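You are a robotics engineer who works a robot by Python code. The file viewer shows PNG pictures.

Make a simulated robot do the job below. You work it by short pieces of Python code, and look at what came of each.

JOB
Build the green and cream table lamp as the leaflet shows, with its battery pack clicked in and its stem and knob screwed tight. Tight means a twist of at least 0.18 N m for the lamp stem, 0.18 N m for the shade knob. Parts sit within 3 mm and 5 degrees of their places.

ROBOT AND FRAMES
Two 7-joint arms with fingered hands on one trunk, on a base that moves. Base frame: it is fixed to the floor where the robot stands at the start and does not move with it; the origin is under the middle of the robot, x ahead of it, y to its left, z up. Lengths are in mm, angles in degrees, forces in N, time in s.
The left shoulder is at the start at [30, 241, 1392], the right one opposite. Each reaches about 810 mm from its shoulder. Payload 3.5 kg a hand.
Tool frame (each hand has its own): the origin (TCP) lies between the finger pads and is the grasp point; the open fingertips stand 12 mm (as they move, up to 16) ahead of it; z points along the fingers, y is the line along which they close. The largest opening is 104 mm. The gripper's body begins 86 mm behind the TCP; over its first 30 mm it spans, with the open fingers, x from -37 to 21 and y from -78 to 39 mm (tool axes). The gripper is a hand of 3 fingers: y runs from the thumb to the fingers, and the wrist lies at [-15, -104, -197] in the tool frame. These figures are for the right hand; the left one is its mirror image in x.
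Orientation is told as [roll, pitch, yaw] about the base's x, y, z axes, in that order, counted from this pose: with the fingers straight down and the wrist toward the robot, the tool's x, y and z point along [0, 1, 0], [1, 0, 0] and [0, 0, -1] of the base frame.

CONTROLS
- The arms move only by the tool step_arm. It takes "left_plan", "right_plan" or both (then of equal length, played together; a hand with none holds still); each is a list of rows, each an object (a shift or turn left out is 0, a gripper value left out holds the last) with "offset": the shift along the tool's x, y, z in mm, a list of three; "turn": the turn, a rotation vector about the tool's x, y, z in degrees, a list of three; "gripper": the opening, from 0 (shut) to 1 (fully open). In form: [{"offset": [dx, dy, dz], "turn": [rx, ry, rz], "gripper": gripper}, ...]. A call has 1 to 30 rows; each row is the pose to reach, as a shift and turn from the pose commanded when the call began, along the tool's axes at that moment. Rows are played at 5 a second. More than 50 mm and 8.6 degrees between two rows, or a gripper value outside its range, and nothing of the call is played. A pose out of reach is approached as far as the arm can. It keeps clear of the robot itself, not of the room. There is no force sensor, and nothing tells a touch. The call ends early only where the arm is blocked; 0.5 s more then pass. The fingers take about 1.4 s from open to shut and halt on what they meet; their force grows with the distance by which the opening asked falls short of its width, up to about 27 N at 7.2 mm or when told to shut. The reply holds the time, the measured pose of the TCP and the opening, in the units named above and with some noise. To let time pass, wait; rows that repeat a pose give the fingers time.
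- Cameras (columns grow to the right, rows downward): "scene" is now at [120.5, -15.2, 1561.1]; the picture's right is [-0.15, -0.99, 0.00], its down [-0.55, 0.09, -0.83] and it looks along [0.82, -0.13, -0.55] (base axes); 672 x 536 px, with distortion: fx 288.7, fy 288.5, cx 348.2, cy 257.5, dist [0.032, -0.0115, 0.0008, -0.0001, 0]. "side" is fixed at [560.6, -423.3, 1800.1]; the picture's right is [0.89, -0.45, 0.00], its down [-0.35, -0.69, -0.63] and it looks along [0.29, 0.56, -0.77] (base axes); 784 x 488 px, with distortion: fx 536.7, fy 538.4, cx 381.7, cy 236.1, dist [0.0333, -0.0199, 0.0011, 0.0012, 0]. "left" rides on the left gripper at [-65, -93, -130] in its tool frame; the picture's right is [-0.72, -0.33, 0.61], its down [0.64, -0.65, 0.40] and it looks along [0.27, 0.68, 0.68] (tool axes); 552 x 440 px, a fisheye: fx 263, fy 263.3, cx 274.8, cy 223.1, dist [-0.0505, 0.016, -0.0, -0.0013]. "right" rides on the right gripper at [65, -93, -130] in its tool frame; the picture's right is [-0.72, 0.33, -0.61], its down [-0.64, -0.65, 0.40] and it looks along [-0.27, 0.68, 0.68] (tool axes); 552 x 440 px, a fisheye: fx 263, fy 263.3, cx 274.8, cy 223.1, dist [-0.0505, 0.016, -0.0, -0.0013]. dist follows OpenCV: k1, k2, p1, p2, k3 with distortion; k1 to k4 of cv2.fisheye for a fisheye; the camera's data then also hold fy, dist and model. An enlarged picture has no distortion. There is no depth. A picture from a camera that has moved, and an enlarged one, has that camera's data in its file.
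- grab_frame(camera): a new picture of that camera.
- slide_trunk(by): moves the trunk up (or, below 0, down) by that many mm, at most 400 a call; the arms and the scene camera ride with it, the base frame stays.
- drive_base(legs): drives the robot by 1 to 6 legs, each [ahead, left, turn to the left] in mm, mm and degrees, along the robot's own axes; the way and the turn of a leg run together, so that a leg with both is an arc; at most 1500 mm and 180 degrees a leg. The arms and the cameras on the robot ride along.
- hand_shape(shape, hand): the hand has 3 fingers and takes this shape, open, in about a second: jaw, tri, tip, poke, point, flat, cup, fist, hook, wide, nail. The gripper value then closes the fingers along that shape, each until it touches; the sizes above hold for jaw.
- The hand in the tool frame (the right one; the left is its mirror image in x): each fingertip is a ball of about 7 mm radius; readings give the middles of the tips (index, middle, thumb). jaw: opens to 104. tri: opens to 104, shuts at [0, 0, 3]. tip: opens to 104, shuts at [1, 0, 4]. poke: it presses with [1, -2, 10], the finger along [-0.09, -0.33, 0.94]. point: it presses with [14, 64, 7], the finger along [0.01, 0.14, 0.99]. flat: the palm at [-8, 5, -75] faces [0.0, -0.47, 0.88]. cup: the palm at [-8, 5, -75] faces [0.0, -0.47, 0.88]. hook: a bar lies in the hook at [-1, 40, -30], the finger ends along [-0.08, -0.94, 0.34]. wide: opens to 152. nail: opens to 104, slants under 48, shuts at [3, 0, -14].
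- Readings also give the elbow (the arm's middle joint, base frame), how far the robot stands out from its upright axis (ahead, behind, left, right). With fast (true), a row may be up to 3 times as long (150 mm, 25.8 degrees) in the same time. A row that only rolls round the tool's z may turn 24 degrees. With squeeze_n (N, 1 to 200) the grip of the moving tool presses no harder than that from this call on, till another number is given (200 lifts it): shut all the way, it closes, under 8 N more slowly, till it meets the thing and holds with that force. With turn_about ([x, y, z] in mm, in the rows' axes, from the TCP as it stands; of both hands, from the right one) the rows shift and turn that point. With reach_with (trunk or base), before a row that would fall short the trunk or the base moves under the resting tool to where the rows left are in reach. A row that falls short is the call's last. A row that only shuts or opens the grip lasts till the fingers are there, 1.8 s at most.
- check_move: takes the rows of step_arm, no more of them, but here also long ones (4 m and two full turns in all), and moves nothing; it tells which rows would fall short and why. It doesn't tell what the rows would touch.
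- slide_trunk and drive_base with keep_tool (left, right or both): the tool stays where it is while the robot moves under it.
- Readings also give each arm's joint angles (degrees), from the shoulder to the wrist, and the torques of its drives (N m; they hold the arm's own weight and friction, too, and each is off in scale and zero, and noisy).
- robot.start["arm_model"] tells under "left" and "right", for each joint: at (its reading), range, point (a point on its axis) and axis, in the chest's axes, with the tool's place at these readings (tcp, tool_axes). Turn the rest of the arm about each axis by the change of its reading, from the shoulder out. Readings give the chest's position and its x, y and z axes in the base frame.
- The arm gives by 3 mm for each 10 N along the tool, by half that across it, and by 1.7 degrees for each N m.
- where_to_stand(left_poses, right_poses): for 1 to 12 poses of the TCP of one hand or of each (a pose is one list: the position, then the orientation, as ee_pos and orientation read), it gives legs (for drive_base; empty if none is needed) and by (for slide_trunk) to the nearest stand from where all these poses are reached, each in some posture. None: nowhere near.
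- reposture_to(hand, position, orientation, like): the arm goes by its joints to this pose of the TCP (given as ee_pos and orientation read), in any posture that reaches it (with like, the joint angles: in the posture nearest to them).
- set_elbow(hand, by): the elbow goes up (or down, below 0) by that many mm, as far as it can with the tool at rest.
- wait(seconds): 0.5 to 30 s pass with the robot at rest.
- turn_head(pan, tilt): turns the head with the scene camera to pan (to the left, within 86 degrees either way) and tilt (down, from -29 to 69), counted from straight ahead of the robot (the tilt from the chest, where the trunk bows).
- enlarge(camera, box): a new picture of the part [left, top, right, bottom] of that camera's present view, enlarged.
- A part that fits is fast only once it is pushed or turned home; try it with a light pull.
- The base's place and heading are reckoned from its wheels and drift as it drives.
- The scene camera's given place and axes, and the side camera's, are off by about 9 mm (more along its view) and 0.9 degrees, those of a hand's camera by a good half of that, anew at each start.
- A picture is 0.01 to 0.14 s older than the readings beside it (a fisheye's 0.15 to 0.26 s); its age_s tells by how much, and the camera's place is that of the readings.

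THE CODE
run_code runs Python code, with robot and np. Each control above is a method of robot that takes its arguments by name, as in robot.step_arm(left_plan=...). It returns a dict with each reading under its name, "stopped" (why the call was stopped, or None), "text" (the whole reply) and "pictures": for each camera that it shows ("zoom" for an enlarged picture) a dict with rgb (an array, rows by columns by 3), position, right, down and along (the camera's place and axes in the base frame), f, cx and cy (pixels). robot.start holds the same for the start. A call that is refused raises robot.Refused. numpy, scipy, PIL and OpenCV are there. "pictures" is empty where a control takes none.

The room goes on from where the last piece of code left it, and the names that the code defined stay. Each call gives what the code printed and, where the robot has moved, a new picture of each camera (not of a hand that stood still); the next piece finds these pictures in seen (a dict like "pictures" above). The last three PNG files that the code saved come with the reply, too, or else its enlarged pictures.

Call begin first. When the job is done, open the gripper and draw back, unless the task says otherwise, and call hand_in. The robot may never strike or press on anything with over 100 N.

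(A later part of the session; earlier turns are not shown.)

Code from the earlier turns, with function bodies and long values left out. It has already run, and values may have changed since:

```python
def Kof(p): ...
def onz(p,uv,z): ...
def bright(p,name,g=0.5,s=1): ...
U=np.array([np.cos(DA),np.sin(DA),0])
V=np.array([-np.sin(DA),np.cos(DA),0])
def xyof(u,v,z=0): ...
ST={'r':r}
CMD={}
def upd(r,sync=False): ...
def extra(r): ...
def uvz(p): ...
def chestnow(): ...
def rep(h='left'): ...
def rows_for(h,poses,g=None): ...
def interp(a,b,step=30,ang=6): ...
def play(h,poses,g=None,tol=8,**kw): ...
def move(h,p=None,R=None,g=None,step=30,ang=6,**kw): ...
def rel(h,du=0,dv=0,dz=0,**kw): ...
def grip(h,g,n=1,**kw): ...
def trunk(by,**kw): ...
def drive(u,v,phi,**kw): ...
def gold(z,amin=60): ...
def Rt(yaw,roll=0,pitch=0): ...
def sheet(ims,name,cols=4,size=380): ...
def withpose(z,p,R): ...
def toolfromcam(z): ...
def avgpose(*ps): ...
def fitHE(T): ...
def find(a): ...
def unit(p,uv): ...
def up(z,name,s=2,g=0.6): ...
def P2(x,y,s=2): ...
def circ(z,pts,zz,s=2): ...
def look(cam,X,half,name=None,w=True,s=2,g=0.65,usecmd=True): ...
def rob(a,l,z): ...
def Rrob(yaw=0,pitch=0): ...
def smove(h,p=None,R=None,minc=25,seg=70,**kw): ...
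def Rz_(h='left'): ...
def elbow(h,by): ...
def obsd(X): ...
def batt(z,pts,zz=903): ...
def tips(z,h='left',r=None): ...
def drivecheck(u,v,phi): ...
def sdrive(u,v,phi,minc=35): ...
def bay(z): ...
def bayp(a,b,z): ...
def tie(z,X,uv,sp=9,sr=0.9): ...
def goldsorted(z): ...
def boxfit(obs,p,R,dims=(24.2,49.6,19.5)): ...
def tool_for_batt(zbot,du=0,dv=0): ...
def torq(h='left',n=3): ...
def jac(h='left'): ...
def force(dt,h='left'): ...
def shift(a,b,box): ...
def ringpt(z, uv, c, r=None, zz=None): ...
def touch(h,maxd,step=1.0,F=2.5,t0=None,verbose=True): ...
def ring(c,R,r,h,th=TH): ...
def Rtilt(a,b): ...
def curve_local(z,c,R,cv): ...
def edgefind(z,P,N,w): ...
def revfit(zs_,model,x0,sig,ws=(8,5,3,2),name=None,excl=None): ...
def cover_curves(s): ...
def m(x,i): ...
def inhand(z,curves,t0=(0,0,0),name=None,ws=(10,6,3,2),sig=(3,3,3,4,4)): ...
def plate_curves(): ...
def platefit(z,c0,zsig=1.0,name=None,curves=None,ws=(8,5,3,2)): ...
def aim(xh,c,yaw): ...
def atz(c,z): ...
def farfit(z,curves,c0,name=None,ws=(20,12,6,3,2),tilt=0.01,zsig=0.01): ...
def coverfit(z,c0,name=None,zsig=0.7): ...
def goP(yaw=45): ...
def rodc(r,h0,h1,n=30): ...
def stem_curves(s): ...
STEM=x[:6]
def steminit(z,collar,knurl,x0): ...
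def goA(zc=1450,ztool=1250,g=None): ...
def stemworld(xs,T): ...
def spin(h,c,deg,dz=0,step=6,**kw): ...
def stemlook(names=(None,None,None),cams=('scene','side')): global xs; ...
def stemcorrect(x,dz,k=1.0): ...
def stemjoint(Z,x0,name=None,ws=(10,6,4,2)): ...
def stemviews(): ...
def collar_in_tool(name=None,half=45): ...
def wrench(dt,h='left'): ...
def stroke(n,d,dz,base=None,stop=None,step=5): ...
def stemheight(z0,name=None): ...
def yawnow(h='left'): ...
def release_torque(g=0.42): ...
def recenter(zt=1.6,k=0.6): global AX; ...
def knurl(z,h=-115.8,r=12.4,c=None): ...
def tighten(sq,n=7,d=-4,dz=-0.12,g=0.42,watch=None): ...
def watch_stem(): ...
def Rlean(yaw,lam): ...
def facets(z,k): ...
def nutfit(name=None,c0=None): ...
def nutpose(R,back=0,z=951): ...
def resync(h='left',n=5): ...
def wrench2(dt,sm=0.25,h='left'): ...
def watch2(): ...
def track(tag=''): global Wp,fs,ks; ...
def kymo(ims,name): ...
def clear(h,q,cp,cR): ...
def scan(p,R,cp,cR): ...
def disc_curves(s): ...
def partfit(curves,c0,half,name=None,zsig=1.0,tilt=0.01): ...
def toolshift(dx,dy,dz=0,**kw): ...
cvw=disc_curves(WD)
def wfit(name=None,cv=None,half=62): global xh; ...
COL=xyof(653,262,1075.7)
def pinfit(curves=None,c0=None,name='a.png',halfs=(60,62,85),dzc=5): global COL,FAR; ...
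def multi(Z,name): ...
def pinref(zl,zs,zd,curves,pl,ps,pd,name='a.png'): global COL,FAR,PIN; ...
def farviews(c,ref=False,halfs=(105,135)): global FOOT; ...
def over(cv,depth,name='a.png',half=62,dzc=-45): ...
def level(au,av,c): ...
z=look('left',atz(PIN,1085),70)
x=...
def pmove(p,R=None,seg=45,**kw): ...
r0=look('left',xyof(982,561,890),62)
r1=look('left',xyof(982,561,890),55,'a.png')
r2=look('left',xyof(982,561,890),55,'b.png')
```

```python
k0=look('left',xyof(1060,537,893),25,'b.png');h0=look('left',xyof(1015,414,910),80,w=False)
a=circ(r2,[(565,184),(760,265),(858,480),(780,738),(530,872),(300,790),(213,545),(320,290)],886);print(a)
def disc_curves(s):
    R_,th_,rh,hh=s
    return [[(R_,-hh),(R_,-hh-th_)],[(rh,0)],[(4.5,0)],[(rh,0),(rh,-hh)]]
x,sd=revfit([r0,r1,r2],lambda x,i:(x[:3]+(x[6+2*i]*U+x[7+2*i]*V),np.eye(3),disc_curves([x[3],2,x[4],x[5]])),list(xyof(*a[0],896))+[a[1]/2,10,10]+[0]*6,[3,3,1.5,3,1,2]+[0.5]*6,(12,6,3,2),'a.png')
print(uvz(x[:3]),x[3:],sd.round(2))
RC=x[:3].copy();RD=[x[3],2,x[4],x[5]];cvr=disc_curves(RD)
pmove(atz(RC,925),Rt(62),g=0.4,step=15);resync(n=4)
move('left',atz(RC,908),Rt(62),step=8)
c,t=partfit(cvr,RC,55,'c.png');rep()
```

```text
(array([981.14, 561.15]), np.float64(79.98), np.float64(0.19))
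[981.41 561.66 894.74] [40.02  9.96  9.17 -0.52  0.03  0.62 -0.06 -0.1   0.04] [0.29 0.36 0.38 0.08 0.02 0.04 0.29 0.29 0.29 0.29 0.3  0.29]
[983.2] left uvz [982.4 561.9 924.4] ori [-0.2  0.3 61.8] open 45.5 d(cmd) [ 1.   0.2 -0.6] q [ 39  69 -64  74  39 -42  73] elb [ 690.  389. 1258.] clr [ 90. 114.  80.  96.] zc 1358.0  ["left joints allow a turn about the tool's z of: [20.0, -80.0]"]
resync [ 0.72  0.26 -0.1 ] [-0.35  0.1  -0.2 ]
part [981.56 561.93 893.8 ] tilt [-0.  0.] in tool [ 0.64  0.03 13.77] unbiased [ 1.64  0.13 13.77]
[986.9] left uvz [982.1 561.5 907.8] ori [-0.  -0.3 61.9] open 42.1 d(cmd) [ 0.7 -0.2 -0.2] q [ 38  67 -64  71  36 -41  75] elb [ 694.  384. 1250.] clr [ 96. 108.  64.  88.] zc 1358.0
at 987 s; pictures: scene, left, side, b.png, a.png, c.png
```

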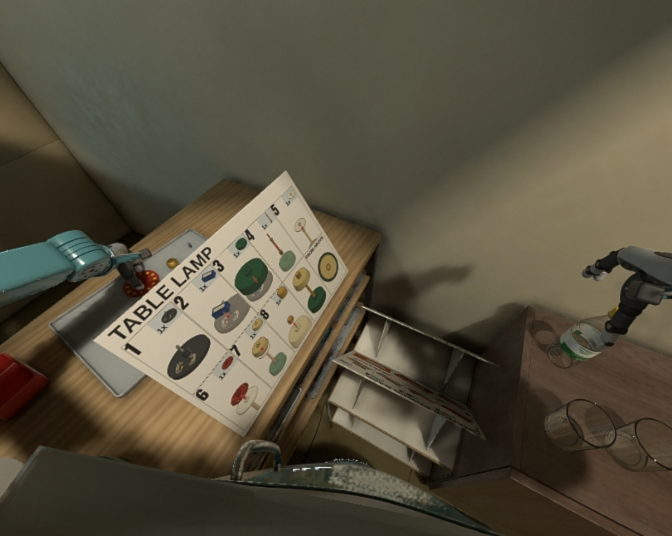

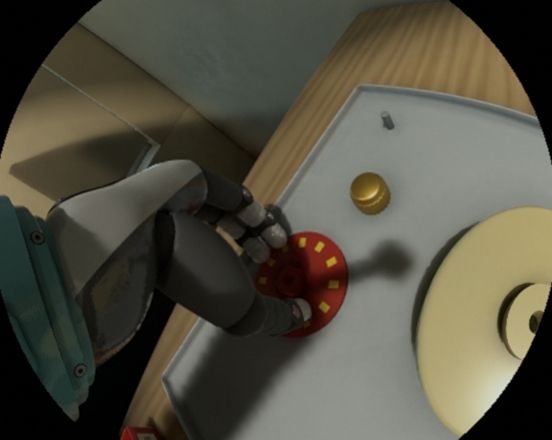

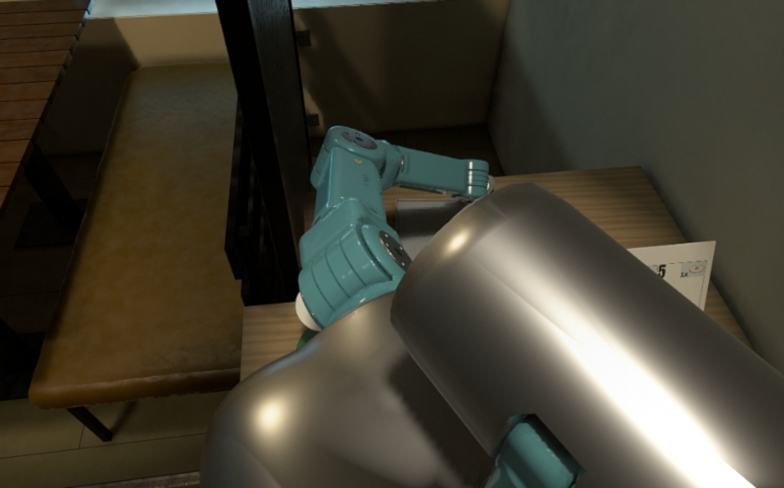

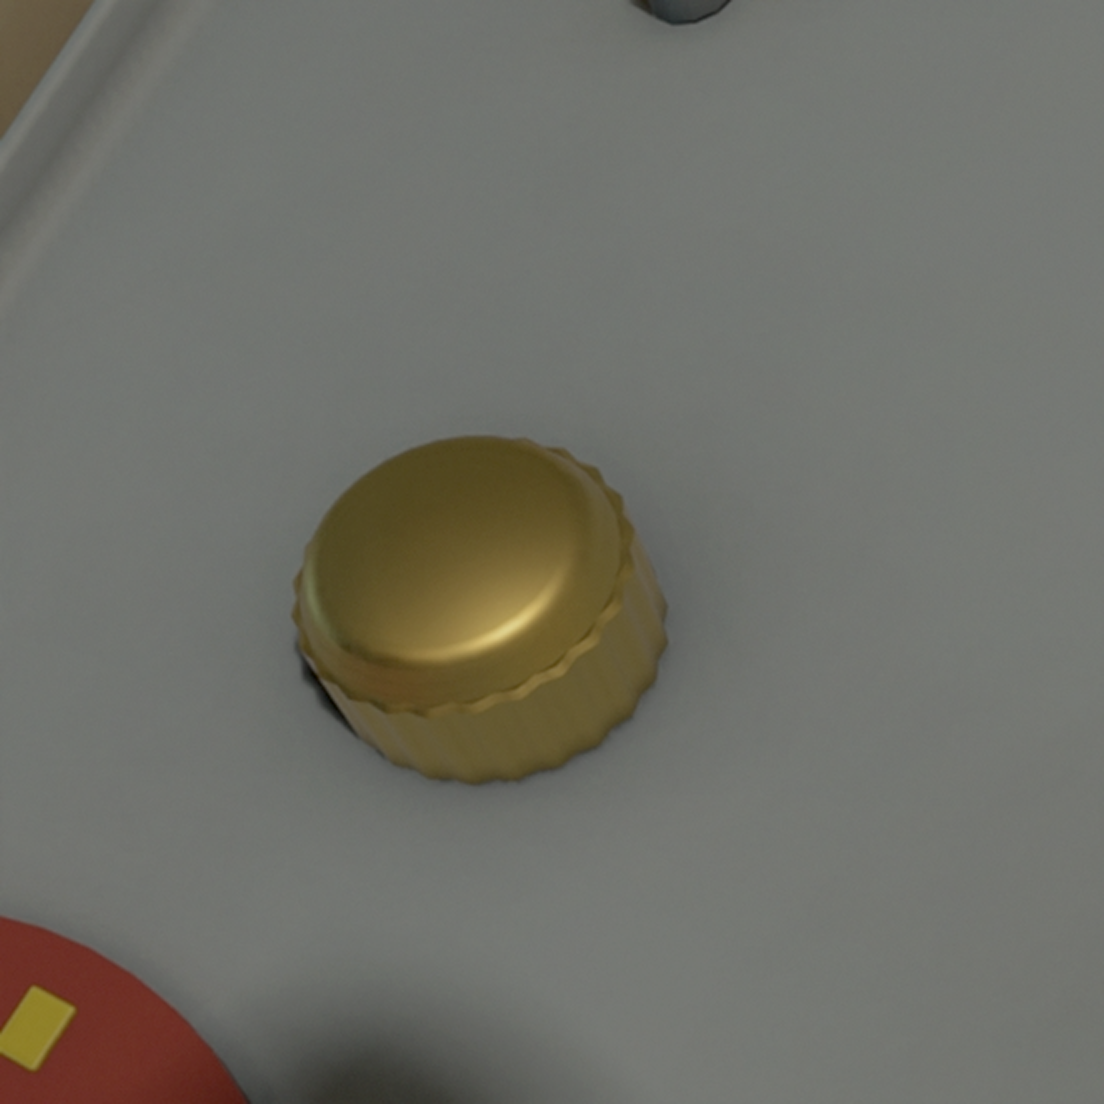

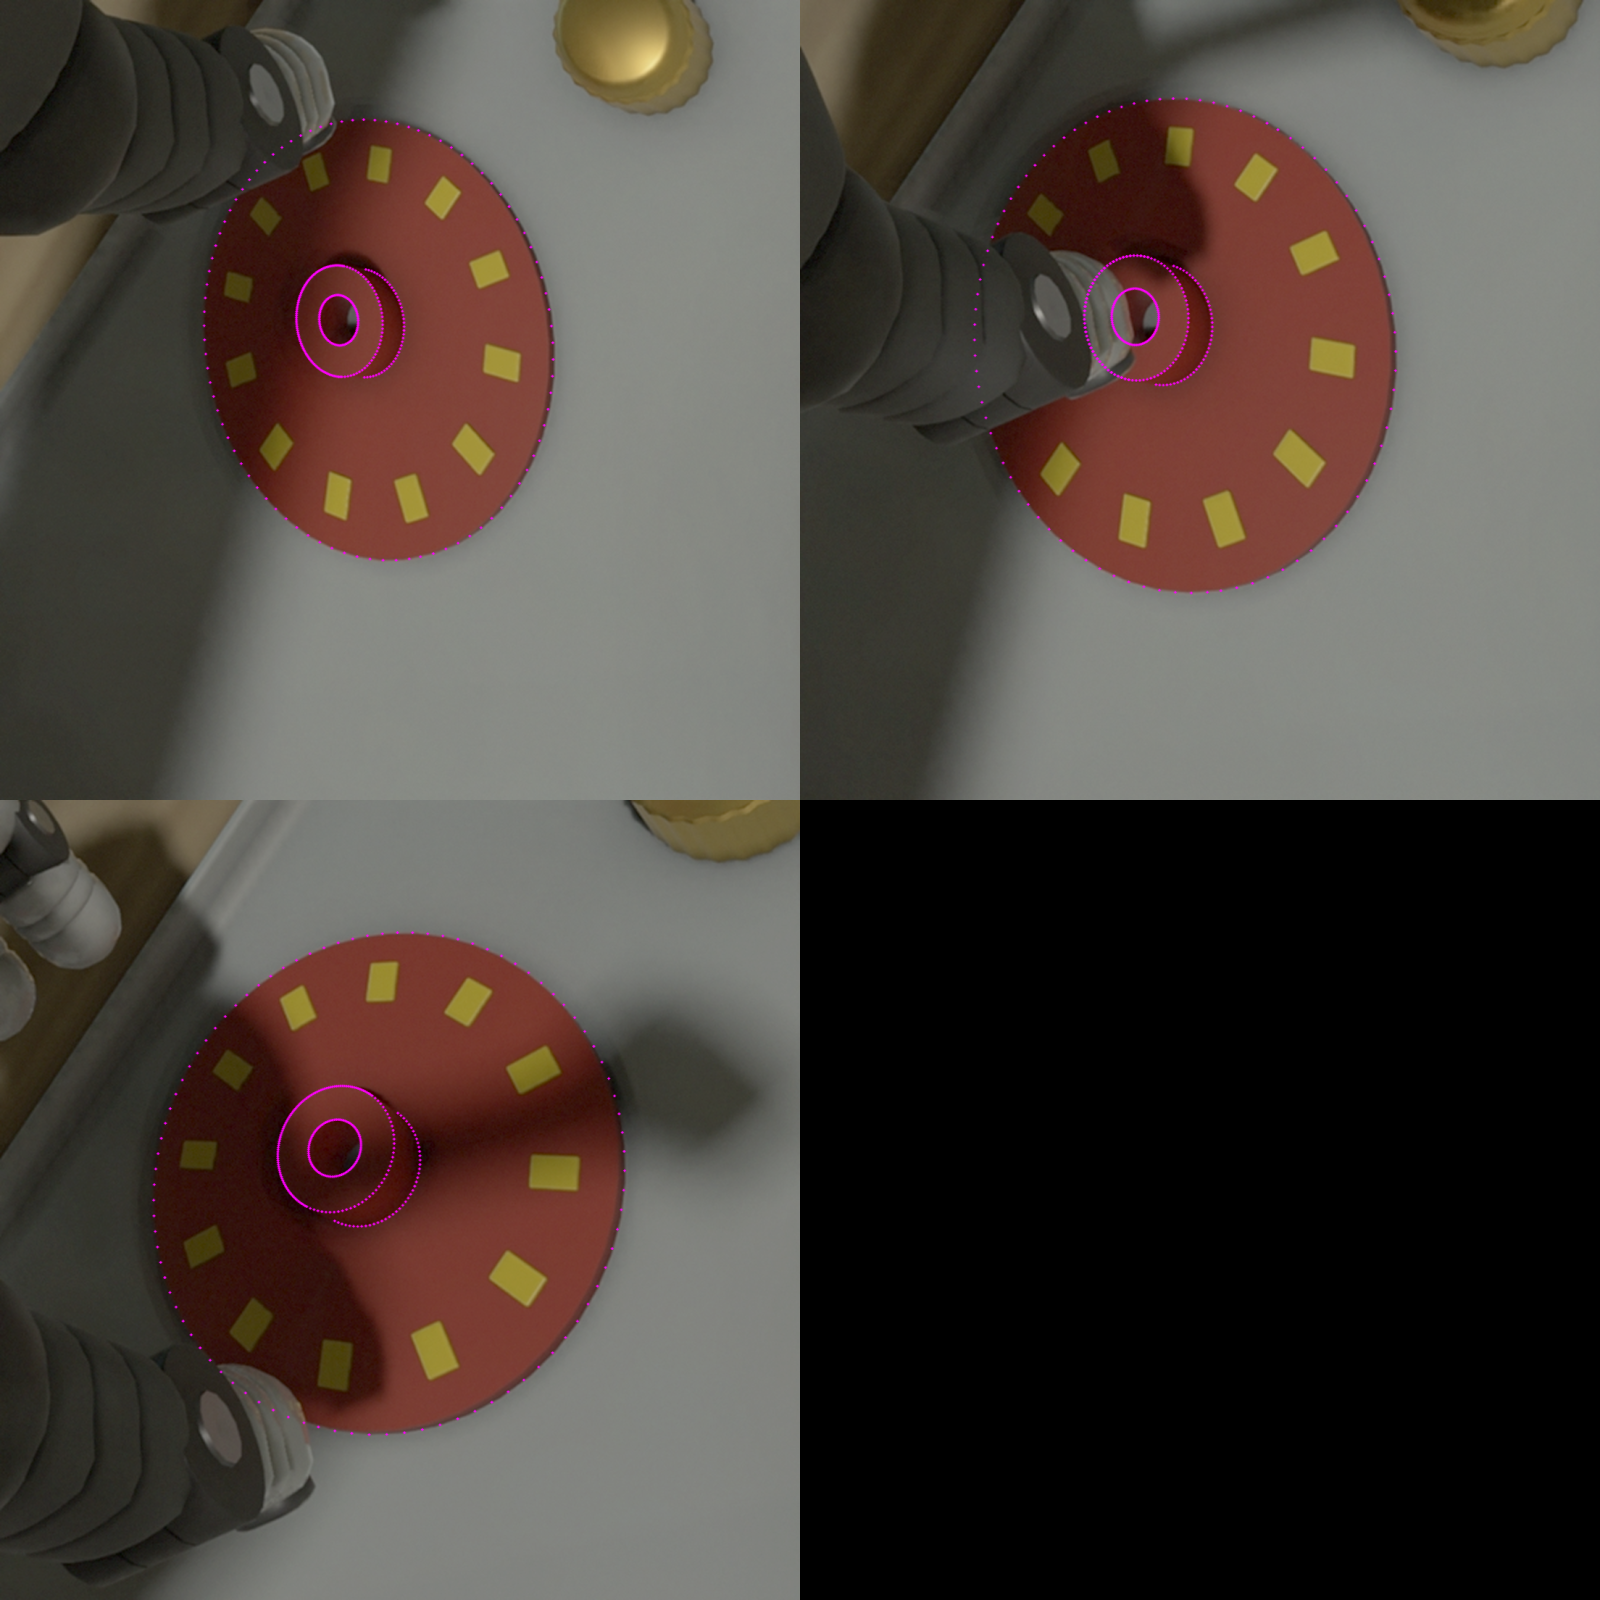

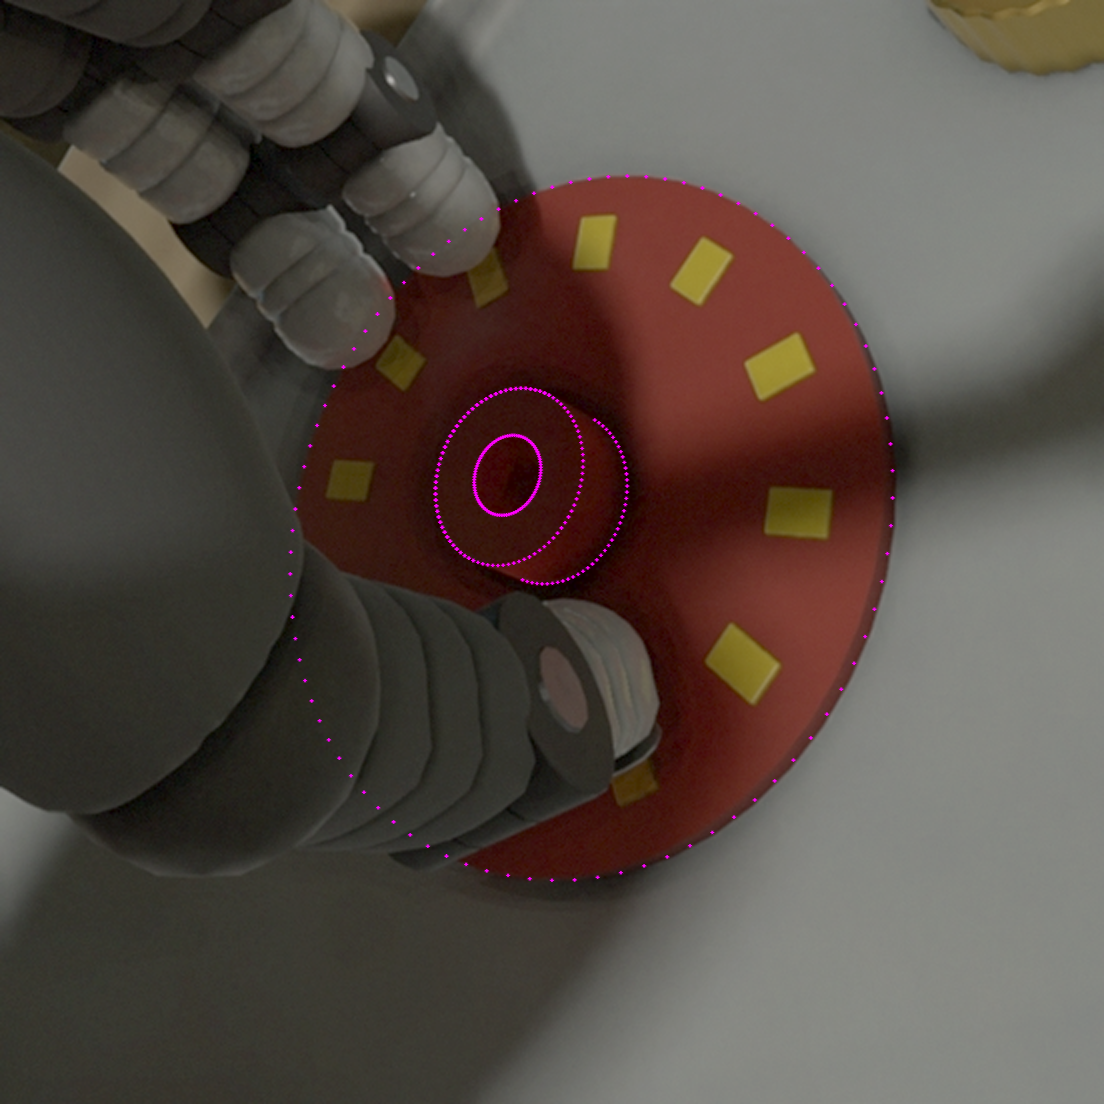

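```python
toolshift(1.3,-0.4,-7,g=0.3)
print(touch('left',8,step=0.7,F=1.8))
rel('left',dz=0.9)
c,t=partfit(cvr,RC-[0,0,0.9],55)
grip('left',0.0,3,squeeze_n=7);upd(robot.wait(seconds=0.5));rep();print(ST['r']['left_fingertips'])
move('left',CMD['left'][0]+[0,0,12],step=4)
ft=np.array(ST['r']['left_fingertips']);y0=(ft[:2,1].mean()+ft[2,1])/2+0.7
z=look('left',CMD['left'][0]-[0,0,8],55);xh=inhand(z,cvr[:1],[-0.7,y0,4],None,ws=(16,8,4,2),sig=(2,2,1,3,3));wfit(cv=cvr,half=55)
upd(robot.wait(seconds=8));wfit('a.png',cvr,55);rep()
```

```text
900.3 [979.2 559.6 899.5] [ 0.1  0.2 -0.5]
   899.6 [979.2 559.7 899.6] [-0.   0.  -0.3]
   898.9 [980.1 560.3 899.7] [ 0.  -0.6  1.8]
   898.2 [980.  561.2 898.8] [ 1.6  2.1 -1. ]
   897.5 [979.7 561.6 898.7] [0.  0.6 1.6]
   896.8 [980.3 561.6 898.1] [-0.6 -0.7  5.4]
True
part [979.3  557.7  895.25] tilt [0. 0.] in tool [-0.56 -3.75  3.63] unbiased [ 0.44 -3.65  3.63]
[997.3] left uvz [980.4 560.6 899.4] ori [-0.2 -0.5 61.9] open 10.4 d(cmd) [ 0.3 -1.3  1.7] q [ 37  66 -64  70  36 -40  75] elb [ 698.  385. 1245.] clr [ 98. 106.  53.  83.] zc 1357.0  
[[-8.9, 11.1, 4.0], [8.8, 11.2, 3.6], [0.0, -13.6, 3.4]]
in hand [-0.63 -0.16  4.71 -0.03  0.05] [0.05 0.05 0.11 0.14 0.14]
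in hand [-0.77 -0.5   3.88  0.12  0.56] [0.05 0.07 0.11 0.16 0.16]
in hand [-0.27 -0.18  4.13  0.6  -0.21] [0.05 0.07 0.11 0.14 0.14]
[1007.8] left uvz [981.7 559.9 909.2] ori [-0.2 -0.5 61.9] open 10.5 d(cmd) [ 1.6 -2.  -0.5] q [ 38  67 -64  72  36 -41  75] elb [ 693.  384. 1249.] clr [ 94. 109.  64.  88.] zc 1357.0
at 1008 s; pictures: scene, left, side, a.png
```

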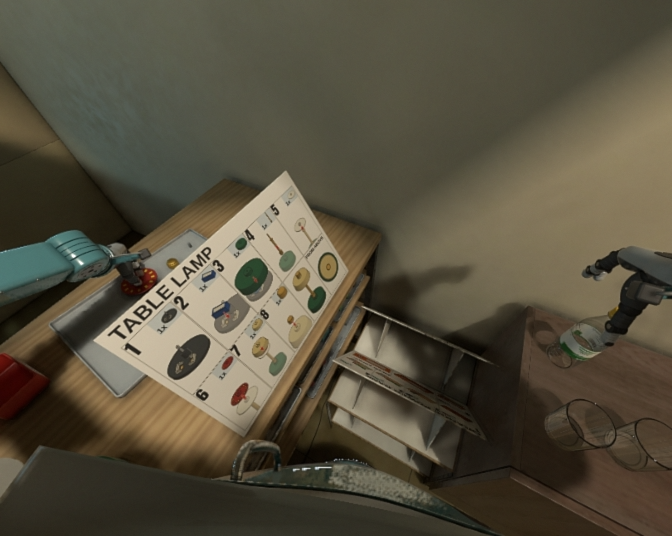

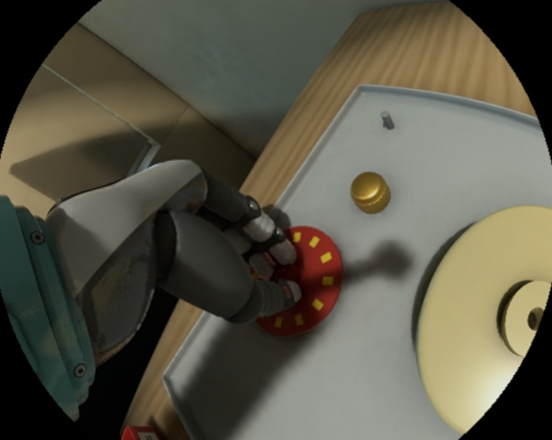

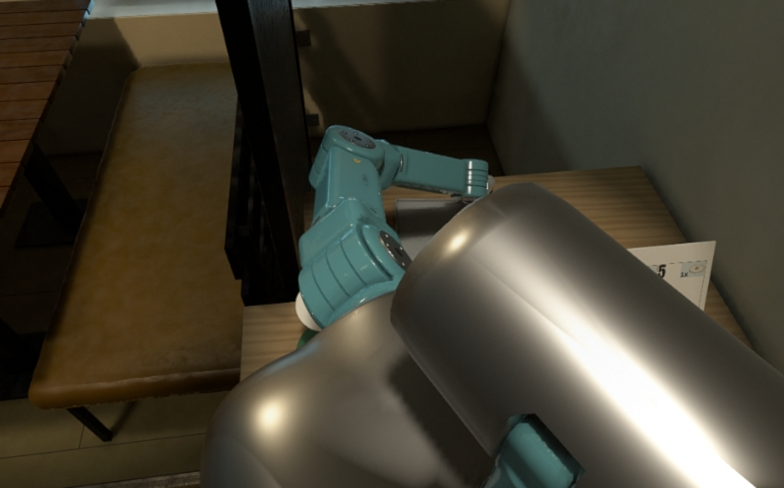

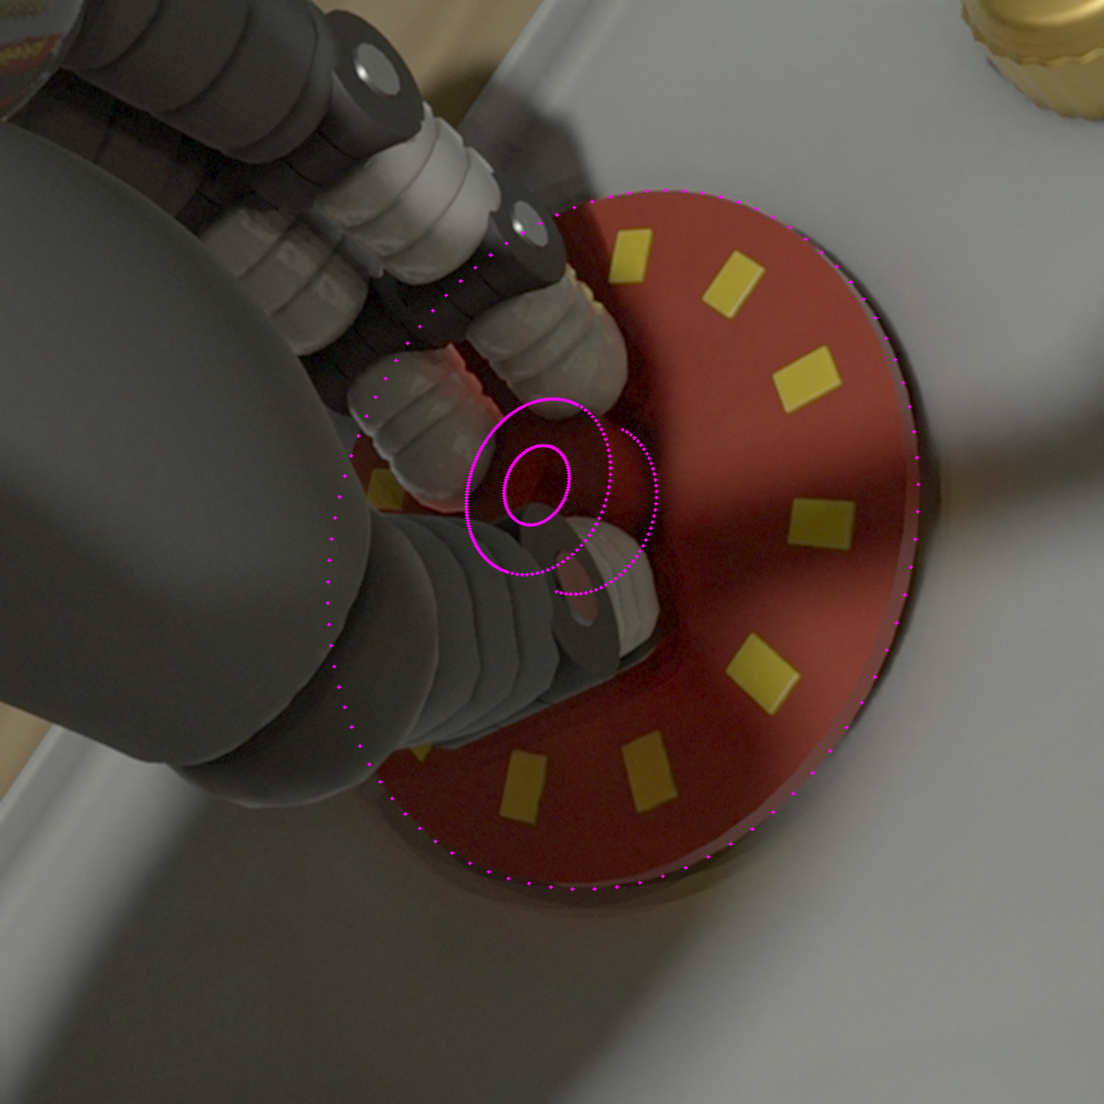

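```python
pmove(xyof(990,555,1000),step=12)
pmove(xyof(1015,525,1100),Rt(52),step=18)
goA(1450,1250)
smove('left',xyof(650,345,1190),Rt(15),step=18)
smove('left',xyof(660,335,1155),Rt(15),step=12);resync(n=4);rep()
z=wfit(None,cvr,55)
zl,zs,zd=pinfit(c0=PIN-[0,0,35],halfs=(60,70,95))
bright(zl,'a.png',0.65,1);bright(zs,'b.png',0.65,1);bright(zd,'c.png',0.65,1)
```

```text
[1010.8] left uvz [ 990.4  554.6 1001.3] ori [-0.1 -0.5 61.9] open 9.5 d(cmd) [ 0.4 -0.4  1.3] q [ 45  76 -63  86  43 -52  72] elb [ 674.  397. 1293.] clr [ 70. 136. 155. 125.] zc 1357.7  ["left joints allow a turn about the tool's z of: [30.0, -90.0]"]
[1013.2] left uvz [1013.8  524.9 1101.4] ori [ 0.3 -0.3 52.2] open 9.5 d(cmd) [-1.2 -0.1  1.4] q [ 53  80 -56  96  53 -62  57] elb [ 664.  403. 1321.] clr [ 60. 132. 255. 148.] zc 1357.7  ["left joints allow a turn about the tool's z of: [100.0, -120.0]"]
trunk [639.7, -390.5, 1450.5] None []
base [ 734.17 -148.46] 29.8 None []
[1018.4] left uvz [1031.   498.2 1249.7] ori [ 0.  -0.2 42.4] open 9.4 d(cmd) [0. 0. 0.] q [ 58  51 -39  82  47 -78  29] elb [ 689.  357. 1358.] clr [109. 207. 405. 182.] zc 1450.8  
[1022.2] left uvz [ 993.1  299.2 1249.2] ori [ 0.   0.2 30. ] open 10.4 d(cmd) [-2.3 -1.6 -0.8] q [ 48  54 -39 125  47 -92  50] elb [ 657.  353. 1335.] clr [ 92. 134. 399. 157.] zc 1450.8  ["left joints allow a turn about the tool's z of: [210.0, -120.0]"]
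base [ 617.38 -157.3 ] 44.9 None []
base [ 509.29 -151.98] 59.9 None []
[1025.7] left uvz [ 505.4  363.9 1248. ] ori [-0.1  0.1 60. ] open 10.4 d(cmd) [0. 0. 0.] q [ 48  54 -39 125  47 -92  50] elb [ 188.  243. 1338.] clr [ 82. 337. 404. 309.] zc 1451.0  
resync [1.76 0.38 0.7 ] [ 0.06  0.09 -0.  ]
[1032.1] left uvz [ 661.8  335.3 1155.3] ori [ 0.   0.1 15. ] open 10.4 d(cmd) [ 0.  -0.  -0.4] q [ 50  33 -52  98  55 -69   4] elb [ 295.  247. 1291.] clr [107. 162. 311. 186.] zc 1451.2  
in hand [-0.22 -0.03  4.78 -0.13 -0.4 ] [0.04 0.06 0.09 0.12 0.11]
at 1033 s; pictures: scene, right, left, side, a.png, b.png, c.png
```

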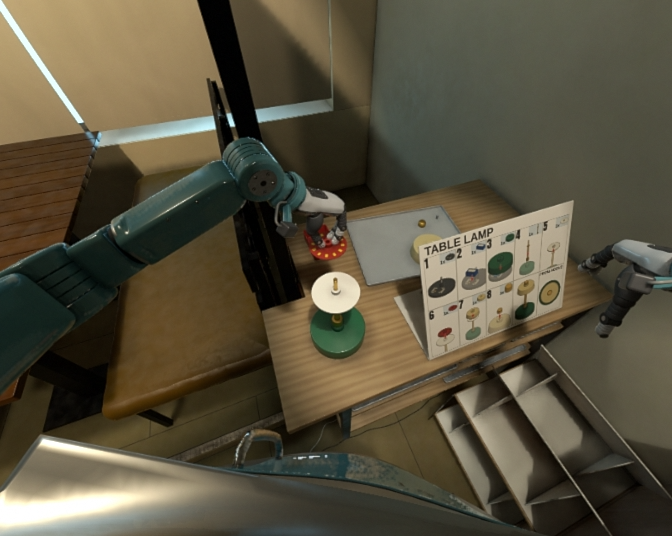

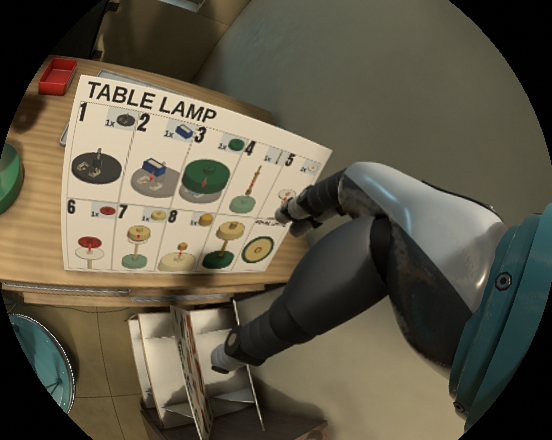

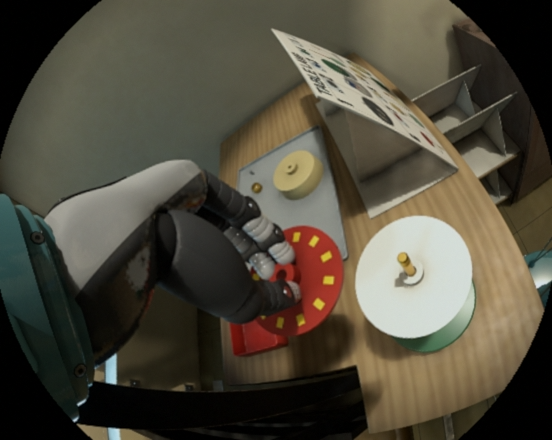

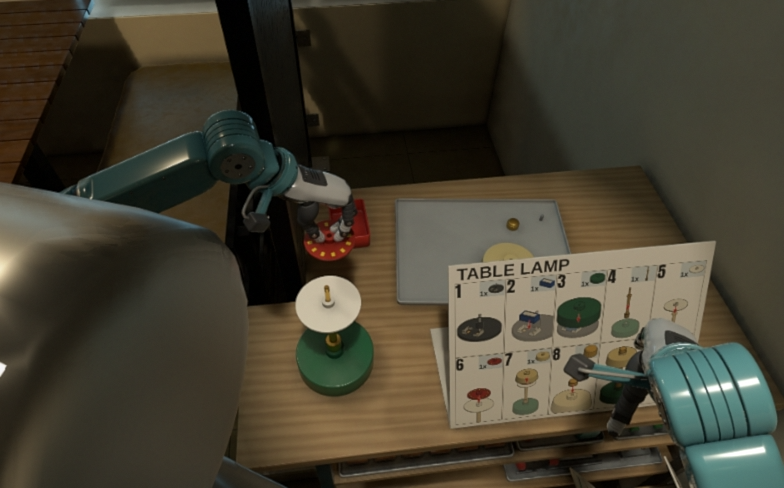

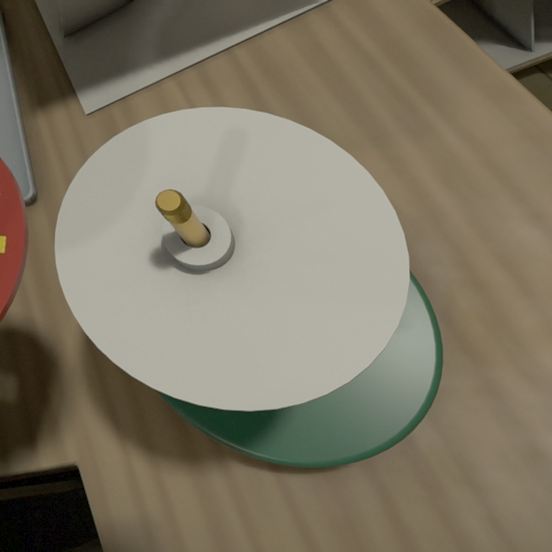

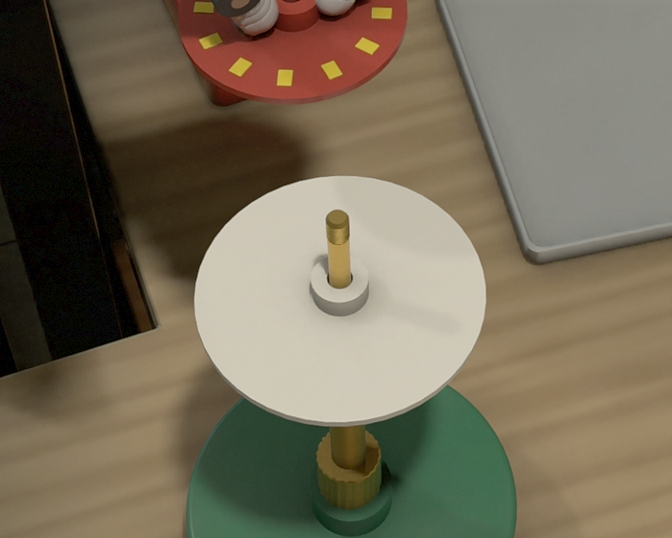

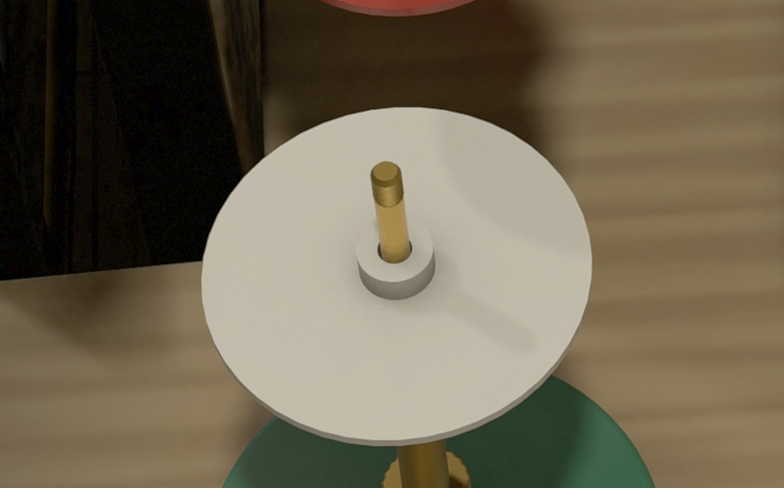

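```python
def pinref2(Z,clicks,refcv,refh,h0,name='a.png'):
    """refcv: outline of the top part, its origin refh over the collar; pin visible from h0 over the collar"""
    global COL,FAR,PIN
    top=STEM[0];pc=[rodc(4,h0-top,-1,10)+[(3,0)],[(3,0)]];out=[];M=[];zt=PIN[2]
    for i,(z,pp) in enumerate(zip(Z,clicks)):
        c0=onz(z,pp,zt)
        x,sd=revfit([z],lambda x,i:(x,np.eye(3),refcv),c0+[0,0,refh-top],[3,3,0.7 if i==0 else 0.01],(10,5,3,2))
        if i==0: zt=x[2]-refh+top;c0=onz(z,pp,zt)
        y,sd=revfit([z],lambda y,i:(y,np.eye(3),pc),c0,[1,1,0.01],(4,3,2))
        print('part',uvz(x).round(2),'pin',uvz(y).round(2),'click',uvz(c0).round(2));out.append(y);M.append((z,y,np.eye(3),pc+[[(r_,h_+refh-top) for r_,h_ in cv] for cv in refcv]))
    PIN=out[0];COL=PIN-[0,0,top];FAR={'scene':out[1]-PIN,'side':out[2]-PIN};multi(M,name)
pinref2((zl,zs,zd),((168,201),(337,218),(385,172)),[[(50.8,-9),(50.8,-11)],[(10,0),(10,-9)]],11,14)
FOOT={};farviews(PIN-[0,0,30],ref=True)
p,R=aim(xh,PIN+[0,0,11+10],15);smove('left',p,R,step=12)
move('left',p-[0,0,6.5],R);res=over(cvr,11,'b.png',55);rep()
```

```text
part [ 650.56  259.77 1087.47] pin [ 650.61  259.71 1124.24] click [ 650.1   260.06 1124.24]
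part [ 639.19  269.13 1087.47] pin [ 639.51  268.72 1124.24] click [ 639.3   268.04 1124.24]
part [ 639.19  266.08 1087.47] pin [ 639.72  265.77 1124.24] click [ 639.69  265.31 1124.24]
in hand [-0.1   0.25  4.82 -0.55  0.62] [0.04 0.06 0.09 0.14 0.14]
hand: hole bottom - pin top [ 1.14 -0.79  2.98] axis [-0.23 -0.87]
scene foot shift [-0.03 -0.01]
side foot shift [-0.    0.45]
far: [1.2  0.25 2.98] axis [ 0.4 -1.1]
far: [ 0.65 -0.2   2.98] axis [ 1.1 -0.8]
[1037.2] left uvz [ 651.6  258.5 1143.1] ori [ 0.   0.1 15. ] open 9.1 d(cmd) [ 1.  -1.4 -0.4] q [ 44  35 -54 114  46 -72  17] elb [ 275.  231. 1269.] clr [183. 160. 298. 172.] zc 1451.2
at 1037 s; pictures: scene, left, side, a.png, b.png
```

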